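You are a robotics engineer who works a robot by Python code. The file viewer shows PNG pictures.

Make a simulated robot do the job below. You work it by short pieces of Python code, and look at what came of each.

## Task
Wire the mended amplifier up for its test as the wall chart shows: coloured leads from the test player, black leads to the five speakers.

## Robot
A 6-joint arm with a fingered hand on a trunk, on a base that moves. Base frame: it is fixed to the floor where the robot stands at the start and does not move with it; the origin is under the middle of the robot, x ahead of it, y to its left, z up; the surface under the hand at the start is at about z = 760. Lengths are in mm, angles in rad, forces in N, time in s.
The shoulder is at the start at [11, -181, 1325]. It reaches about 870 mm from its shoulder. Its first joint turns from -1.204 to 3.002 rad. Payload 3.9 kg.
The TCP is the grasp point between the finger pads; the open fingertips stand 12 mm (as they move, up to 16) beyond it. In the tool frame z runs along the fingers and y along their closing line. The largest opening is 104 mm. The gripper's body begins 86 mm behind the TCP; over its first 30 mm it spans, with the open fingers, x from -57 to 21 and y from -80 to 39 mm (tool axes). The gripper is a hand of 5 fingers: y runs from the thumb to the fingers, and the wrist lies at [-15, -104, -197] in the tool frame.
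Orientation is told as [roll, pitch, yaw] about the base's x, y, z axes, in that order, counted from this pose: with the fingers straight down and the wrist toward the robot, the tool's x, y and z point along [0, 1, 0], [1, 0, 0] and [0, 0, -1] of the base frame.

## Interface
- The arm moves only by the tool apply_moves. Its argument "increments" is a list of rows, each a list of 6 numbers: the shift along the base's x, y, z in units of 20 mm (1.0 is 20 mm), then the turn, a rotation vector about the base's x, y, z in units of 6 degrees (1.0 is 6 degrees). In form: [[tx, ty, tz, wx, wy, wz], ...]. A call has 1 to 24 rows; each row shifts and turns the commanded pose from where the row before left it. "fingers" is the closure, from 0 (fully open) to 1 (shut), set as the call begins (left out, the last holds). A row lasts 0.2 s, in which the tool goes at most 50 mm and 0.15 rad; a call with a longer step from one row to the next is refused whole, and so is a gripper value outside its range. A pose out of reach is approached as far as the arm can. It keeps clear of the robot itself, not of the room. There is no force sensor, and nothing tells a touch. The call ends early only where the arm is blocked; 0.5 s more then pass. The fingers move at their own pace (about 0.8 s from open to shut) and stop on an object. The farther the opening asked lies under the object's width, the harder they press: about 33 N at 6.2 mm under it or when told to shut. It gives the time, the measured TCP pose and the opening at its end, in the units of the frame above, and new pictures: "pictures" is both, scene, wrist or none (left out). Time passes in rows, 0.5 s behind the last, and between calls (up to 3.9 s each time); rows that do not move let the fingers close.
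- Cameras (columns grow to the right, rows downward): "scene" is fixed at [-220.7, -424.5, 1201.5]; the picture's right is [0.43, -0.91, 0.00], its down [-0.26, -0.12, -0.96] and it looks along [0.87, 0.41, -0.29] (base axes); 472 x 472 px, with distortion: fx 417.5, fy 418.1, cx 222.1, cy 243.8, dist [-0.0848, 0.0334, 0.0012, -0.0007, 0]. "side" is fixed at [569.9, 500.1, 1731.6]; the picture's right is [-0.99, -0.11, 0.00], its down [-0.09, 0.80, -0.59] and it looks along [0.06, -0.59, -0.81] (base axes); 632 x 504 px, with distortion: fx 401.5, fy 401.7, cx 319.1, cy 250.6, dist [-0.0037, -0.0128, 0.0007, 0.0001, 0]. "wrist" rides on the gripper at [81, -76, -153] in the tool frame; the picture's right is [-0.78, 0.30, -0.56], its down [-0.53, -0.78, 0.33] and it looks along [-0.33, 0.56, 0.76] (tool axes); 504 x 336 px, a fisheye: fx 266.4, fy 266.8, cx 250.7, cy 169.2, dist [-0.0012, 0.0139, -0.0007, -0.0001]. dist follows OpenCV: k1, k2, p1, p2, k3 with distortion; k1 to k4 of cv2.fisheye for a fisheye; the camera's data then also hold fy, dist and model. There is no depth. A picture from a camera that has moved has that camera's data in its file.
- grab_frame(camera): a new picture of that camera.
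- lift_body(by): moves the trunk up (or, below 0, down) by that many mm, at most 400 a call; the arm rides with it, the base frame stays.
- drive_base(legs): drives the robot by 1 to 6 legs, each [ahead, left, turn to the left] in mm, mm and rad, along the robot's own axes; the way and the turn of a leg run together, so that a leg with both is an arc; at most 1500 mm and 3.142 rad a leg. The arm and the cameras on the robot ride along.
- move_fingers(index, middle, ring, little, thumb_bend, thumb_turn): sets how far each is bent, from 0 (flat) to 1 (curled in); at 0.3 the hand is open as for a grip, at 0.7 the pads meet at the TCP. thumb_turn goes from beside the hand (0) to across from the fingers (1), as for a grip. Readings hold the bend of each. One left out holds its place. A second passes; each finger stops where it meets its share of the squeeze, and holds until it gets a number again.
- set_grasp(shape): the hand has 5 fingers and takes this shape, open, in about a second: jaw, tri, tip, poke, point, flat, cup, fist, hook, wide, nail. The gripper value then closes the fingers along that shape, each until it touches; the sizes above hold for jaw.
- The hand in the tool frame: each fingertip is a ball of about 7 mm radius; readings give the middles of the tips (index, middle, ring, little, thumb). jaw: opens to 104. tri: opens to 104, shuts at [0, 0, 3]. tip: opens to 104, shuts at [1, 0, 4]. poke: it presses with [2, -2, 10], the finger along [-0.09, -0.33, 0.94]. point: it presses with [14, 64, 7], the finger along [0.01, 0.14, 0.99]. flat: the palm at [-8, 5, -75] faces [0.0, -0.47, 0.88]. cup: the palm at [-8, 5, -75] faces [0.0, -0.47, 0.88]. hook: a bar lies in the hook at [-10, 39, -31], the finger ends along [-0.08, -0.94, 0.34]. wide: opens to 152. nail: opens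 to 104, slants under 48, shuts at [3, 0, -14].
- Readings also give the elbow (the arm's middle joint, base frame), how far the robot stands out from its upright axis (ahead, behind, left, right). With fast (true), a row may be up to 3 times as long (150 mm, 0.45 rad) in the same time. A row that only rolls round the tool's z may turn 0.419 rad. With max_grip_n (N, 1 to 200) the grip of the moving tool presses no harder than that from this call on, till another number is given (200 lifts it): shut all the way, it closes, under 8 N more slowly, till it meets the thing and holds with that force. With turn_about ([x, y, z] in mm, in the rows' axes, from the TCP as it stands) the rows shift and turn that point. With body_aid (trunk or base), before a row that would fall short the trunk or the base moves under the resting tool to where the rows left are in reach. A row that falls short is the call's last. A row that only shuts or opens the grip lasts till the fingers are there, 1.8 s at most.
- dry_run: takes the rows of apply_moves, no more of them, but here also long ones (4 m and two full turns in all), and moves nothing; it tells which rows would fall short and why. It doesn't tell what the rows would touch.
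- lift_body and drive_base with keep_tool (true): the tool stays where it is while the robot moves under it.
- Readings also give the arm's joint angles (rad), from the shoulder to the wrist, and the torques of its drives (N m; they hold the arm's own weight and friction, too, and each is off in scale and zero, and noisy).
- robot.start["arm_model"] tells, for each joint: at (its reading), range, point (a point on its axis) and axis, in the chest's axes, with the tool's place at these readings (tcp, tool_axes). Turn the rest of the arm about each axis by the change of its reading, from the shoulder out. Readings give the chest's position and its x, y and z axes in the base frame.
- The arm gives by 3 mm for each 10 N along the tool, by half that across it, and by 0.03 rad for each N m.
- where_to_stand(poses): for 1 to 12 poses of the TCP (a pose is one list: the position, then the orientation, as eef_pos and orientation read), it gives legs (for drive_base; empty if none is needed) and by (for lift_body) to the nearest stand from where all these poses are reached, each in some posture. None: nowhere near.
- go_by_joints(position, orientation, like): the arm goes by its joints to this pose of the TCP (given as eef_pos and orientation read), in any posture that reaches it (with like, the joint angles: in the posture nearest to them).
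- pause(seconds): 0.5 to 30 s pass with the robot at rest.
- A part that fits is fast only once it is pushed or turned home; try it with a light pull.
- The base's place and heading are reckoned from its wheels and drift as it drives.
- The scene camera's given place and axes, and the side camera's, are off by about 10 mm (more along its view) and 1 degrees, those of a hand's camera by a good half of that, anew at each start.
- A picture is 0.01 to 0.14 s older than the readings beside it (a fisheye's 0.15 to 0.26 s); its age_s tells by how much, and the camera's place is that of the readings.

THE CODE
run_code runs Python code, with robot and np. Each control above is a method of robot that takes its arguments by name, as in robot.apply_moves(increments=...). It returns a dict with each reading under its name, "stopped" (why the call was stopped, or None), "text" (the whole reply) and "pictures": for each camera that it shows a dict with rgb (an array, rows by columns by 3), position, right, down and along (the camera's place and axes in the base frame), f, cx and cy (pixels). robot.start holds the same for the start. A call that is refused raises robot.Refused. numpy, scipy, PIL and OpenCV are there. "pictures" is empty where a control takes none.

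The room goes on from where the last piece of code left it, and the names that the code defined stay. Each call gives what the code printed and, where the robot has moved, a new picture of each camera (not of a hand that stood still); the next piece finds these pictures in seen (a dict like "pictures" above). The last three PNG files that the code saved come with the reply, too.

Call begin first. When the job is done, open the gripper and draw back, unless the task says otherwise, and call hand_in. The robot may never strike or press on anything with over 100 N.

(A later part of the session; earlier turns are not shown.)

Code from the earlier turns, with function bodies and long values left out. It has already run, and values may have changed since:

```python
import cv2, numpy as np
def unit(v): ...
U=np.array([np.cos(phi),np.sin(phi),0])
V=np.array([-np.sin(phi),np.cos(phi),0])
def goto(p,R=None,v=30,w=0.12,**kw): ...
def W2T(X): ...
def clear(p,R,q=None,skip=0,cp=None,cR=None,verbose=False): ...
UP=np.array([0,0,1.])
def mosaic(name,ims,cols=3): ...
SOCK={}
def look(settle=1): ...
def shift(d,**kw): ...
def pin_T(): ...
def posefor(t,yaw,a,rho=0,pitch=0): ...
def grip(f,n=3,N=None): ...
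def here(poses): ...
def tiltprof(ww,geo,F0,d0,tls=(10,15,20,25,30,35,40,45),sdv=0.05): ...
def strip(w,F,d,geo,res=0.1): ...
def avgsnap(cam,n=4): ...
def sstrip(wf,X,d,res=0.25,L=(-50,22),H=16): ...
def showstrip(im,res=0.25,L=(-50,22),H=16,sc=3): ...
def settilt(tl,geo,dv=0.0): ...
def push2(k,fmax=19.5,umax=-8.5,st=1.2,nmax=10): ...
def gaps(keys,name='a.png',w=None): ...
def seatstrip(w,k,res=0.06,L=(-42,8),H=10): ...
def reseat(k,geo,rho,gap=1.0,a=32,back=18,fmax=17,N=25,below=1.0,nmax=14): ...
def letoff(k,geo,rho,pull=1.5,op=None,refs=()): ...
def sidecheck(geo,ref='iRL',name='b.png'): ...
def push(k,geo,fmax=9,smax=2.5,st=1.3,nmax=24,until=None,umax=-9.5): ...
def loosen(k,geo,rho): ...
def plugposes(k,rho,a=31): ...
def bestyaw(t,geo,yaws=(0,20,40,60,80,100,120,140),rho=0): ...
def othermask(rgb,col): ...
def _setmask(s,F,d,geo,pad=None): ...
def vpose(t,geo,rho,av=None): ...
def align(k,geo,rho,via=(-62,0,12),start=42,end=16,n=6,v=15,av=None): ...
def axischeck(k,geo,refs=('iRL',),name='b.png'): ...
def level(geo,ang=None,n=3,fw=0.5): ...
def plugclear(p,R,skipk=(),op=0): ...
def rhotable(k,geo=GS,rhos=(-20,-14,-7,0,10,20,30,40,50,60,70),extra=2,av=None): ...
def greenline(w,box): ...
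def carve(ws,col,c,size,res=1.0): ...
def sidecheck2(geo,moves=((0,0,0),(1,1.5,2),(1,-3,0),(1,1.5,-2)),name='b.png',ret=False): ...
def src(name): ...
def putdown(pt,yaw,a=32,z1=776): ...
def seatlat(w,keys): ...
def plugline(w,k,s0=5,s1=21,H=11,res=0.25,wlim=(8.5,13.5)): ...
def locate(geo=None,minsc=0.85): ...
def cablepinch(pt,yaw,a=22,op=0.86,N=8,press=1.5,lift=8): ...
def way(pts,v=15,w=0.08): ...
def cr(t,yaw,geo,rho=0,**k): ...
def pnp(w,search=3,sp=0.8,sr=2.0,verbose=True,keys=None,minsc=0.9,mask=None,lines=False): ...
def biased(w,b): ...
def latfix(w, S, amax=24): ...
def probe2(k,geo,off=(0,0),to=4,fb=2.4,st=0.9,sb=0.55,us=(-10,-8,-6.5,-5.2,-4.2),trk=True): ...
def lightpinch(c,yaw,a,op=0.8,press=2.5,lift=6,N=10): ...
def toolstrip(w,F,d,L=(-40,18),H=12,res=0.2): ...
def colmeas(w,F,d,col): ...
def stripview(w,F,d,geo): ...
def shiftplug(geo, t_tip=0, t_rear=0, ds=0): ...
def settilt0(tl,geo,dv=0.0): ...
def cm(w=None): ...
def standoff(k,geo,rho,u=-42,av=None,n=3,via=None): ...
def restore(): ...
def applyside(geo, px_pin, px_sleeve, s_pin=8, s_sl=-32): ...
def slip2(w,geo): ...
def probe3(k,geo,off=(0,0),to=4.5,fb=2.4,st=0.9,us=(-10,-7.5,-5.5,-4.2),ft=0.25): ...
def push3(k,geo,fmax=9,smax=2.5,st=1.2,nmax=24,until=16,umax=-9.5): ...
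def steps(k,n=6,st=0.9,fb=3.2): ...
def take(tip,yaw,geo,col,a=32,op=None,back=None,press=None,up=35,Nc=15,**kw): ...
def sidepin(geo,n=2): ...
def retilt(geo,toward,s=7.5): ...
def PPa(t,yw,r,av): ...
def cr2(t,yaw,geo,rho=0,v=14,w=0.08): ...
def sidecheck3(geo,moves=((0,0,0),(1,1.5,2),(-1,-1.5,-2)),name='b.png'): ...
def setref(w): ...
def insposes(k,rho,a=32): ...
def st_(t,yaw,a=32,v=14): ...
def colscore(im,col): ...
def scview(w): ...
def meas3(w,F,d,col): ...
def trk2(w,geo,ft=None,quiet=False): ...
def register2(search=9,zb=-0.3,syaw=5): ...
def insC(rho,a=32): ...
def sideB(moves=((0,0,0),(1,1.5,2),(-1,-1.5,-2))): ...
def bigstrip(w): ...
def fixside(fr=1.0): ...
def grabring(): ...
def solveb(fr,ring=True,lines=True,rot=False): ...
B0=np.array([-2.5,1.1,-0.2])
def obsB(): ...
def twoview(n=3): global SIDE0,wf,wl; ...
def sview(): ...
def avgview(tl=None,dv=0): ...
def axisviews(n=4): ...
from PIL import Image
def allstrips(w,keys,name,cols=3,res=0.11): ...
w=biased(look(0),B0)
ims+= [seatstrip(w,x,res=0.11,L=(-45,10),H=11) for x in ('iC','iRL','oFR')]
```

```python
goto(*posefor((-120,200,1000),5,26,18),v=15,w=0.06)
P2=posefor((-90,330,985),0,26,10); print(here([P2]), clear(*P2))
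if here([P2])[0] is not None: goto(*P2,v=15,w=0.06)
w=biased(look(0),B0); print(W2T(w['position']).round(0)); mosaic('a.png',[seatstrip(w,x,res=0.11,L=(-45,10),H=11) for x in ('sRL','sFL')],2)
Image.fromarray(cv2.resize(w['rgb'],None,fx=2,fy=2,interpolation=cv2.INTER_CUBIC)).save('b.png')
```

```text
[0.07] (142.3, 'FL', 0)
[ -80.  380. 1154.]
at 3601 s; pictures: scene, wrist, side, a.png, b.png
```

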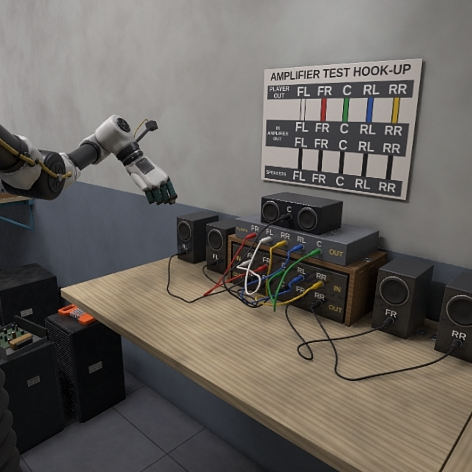

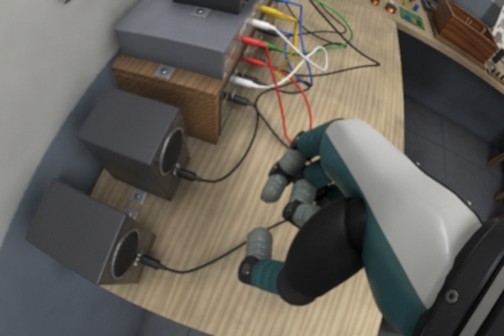

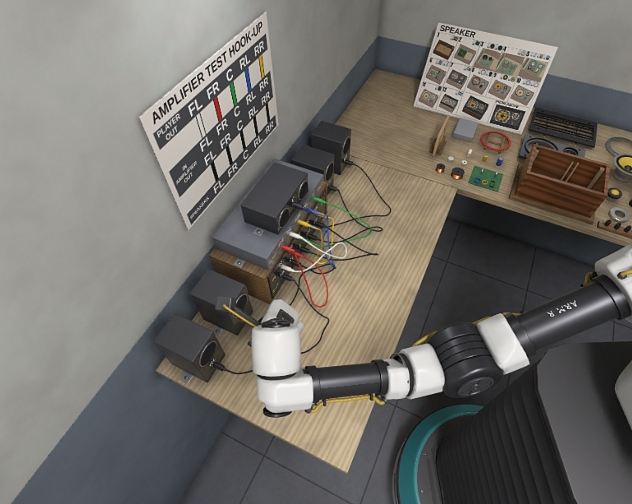

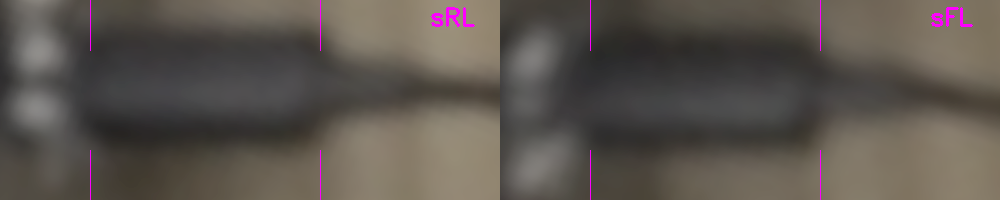

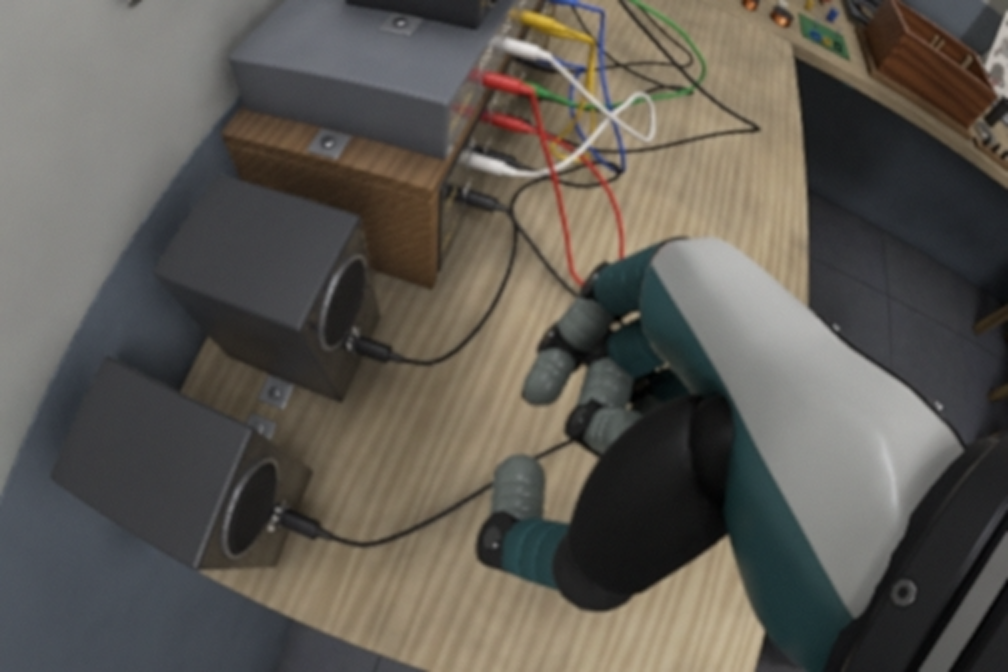

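```python
P3=posefor((-200,200,1030),25,28,5); P4=posefor((-300,170,1050),42,30); print(here([P3,P4]))
goto(*P3,v=15,w=0.06); goto(*P4,v=15,w=0.06)
grip(0.0,5,200)
r=robot.pause(seconds=5)
print(r['text'][:600])
im=robot.grab_frame(camera='scene')['pictures']['scene']['rgb']
c=cv2.resize(im[50:400,150:472],None,fx=3.5,fy=3.5,interpolation=cv2.INTER_CUBIC)
Image.fromarray(np.clip(255*(c/255.)**0.8,0,255).astype(np.uint8)).save('a.png')
im=robot.grab_frame(camera='side')['pictures']['side']['rgb']
c=cv2.resize(im[110:400,140:430],None,fx=4,fy=4,interpolation=cv2.INTER_CUBIC)
Image.fromarray(np.clip(255*(c/255.)**0.8,0,255).astype(np.uint8)).save('b.png')
```

```text
[0.1, -0.15]
goto err [35.55 -3.23 -6.01]  row 7 (row 7: the arm would meet the robot's body; short by 8.0 mm and 0.017 rad)
joints allow a turn about the tool's z of: [0.175, -0.175]
trunk travel left (down, up): [-367.0, 91.0]
robot x, y, heading: [61.7, 318.5, 0.145]
stands out: [434.0, 306.0, 284.0, 351.0]
chest position: [39.0, 314.1, 1263.4]
chest axes: [[0.9896, 0.1416, -0.0231], [-0.1416, 0.9899, 0.0018], [0.0232, 0.0015, 0.9997]]
time: 3617.2
eef_pos: [523.6, 95.1, 1030.2]
orientation: [0.511, 0.031, -1.276]
opening: 98.7
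shape: nail
bend: [0.3, 0.93, 0.95, 0.96, 0.34, 0.99]
fingertips: [[-0.7, 57.4, 2.2], [-9.6, -3.8, -48.8], [-25.4, -7.1, -56.6], [-35.9, -7.6, -62.2], [-0.4, -59.7, 1.9]]
joint angles: [0.29, -0.168, 0.0, 2.253, -0.728, -1.815, 1.152]
joint torques: [10.2, -1.13, 0.69, 5.72, -0.89, 0.72, 0.11]
elbow: [209.6, 210.8, 956.4]
trunk travel left (down, up): [-367.0, 91.0]
robot x, y, heading: [61.7, 318.5, 0.145]
stands out: [444.0, 306.0, 284.0, 355.0]
chest position: [39.0, 314.1, 1263.4]
chest axes: [[0.
at 3617 s; pictures: scene, wrist, side, a.png, b.png
```

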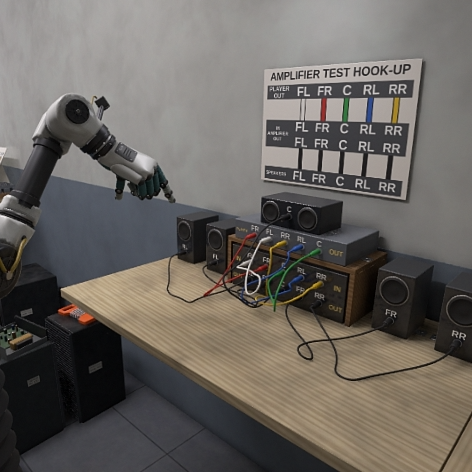

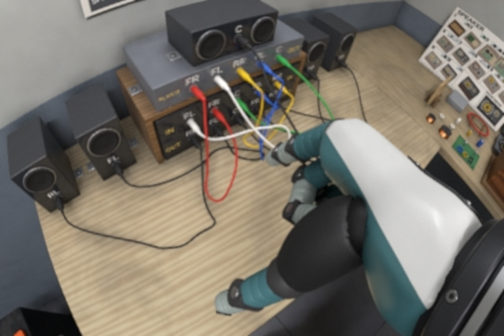

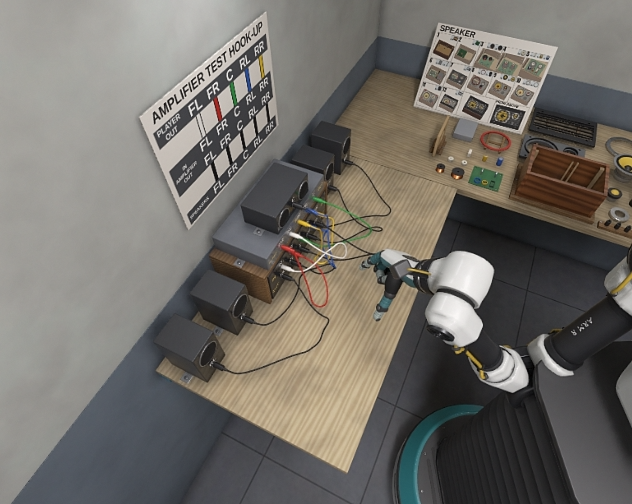

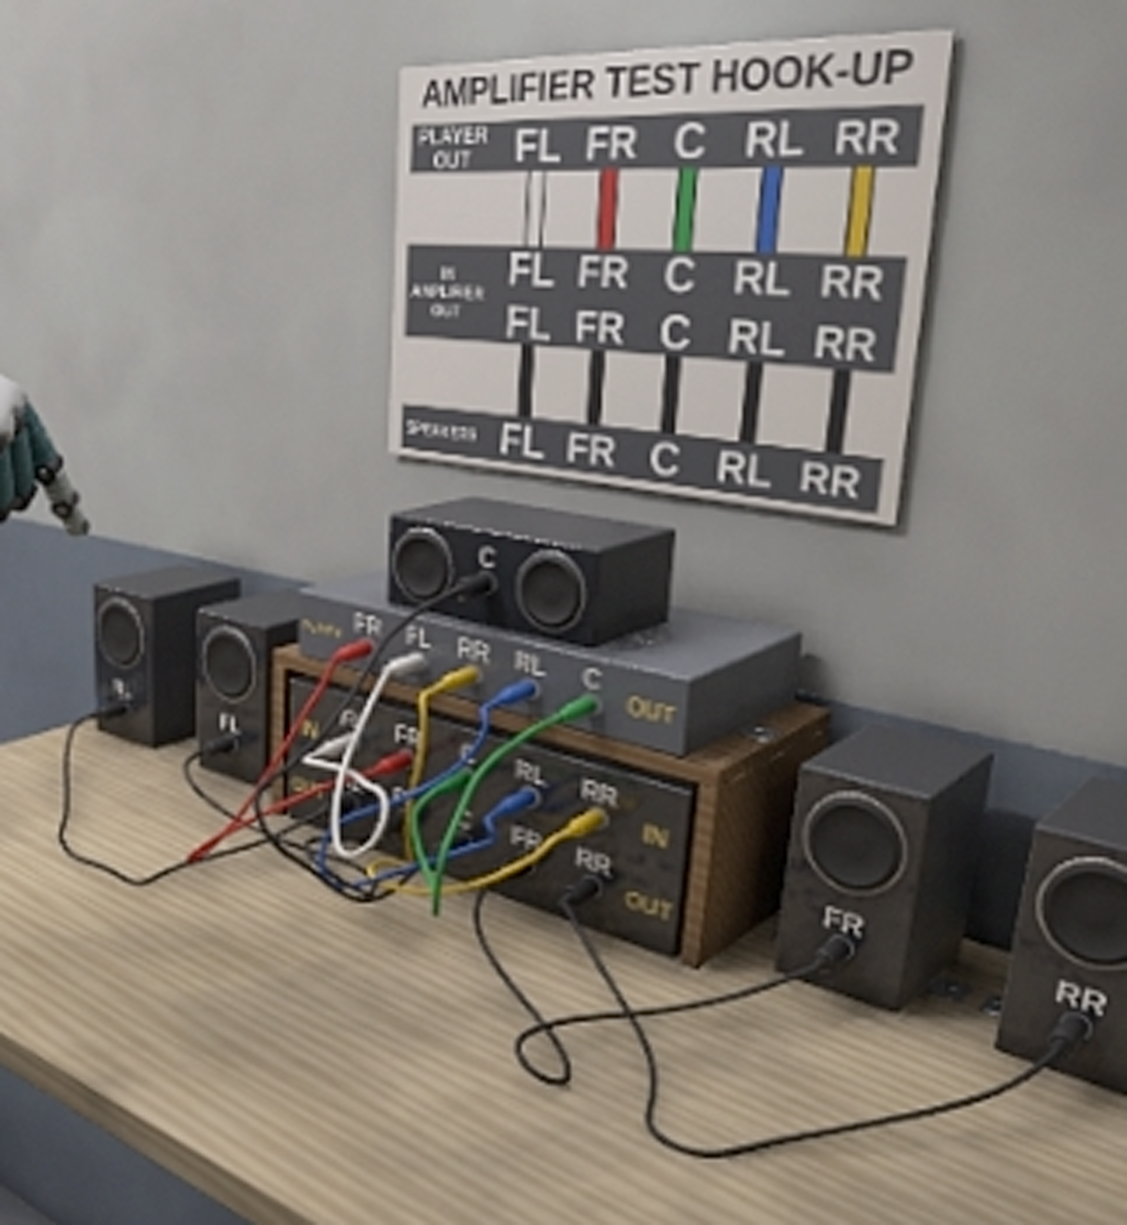

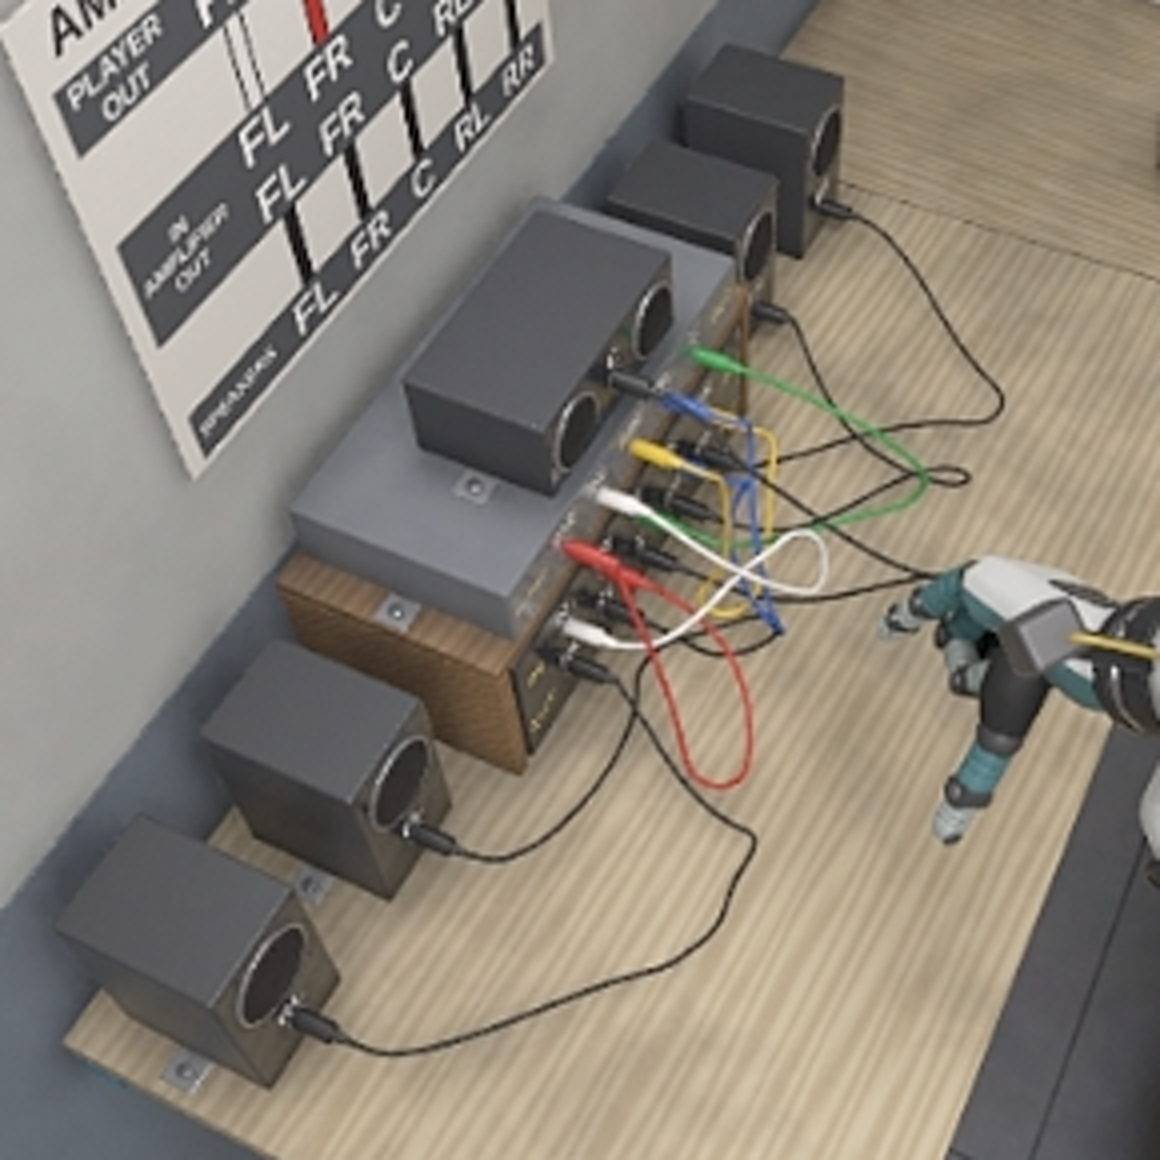

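```python
shift((15,-50,25),n=5)
r=robot.pause(seconds=2); print(r['stopped'], r['eef_pos'], r['opening'], (pin_T()+B0).round(0))
```

```text
None [520.3, 42.0, 1054.1] 98.7 [-253.  129. 1068.]
at 3621 s; pictures: scene, wrist, side
```

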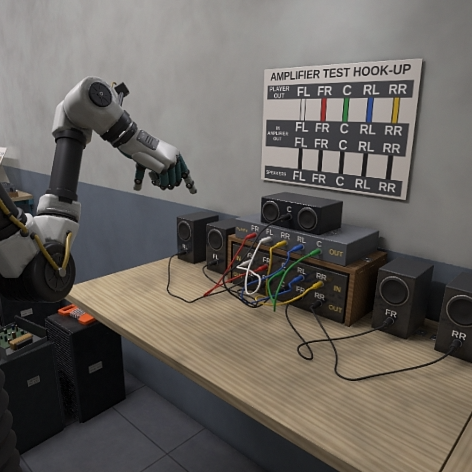

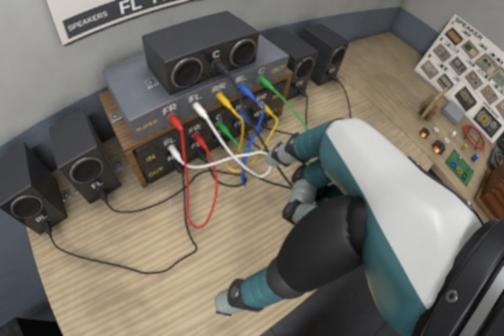

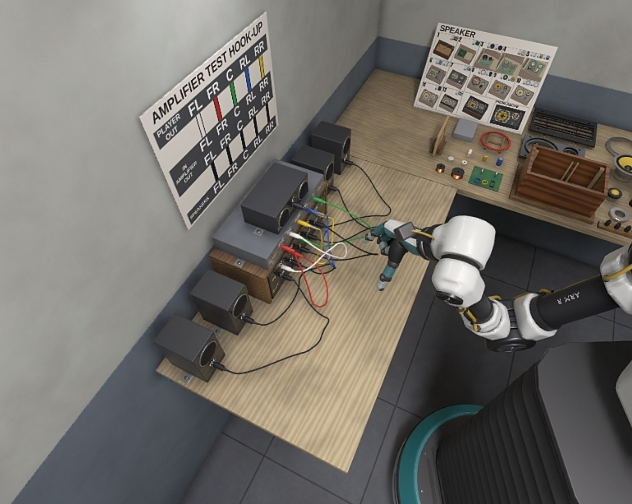

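Request:
hand_in()

```text
Handed in.
```

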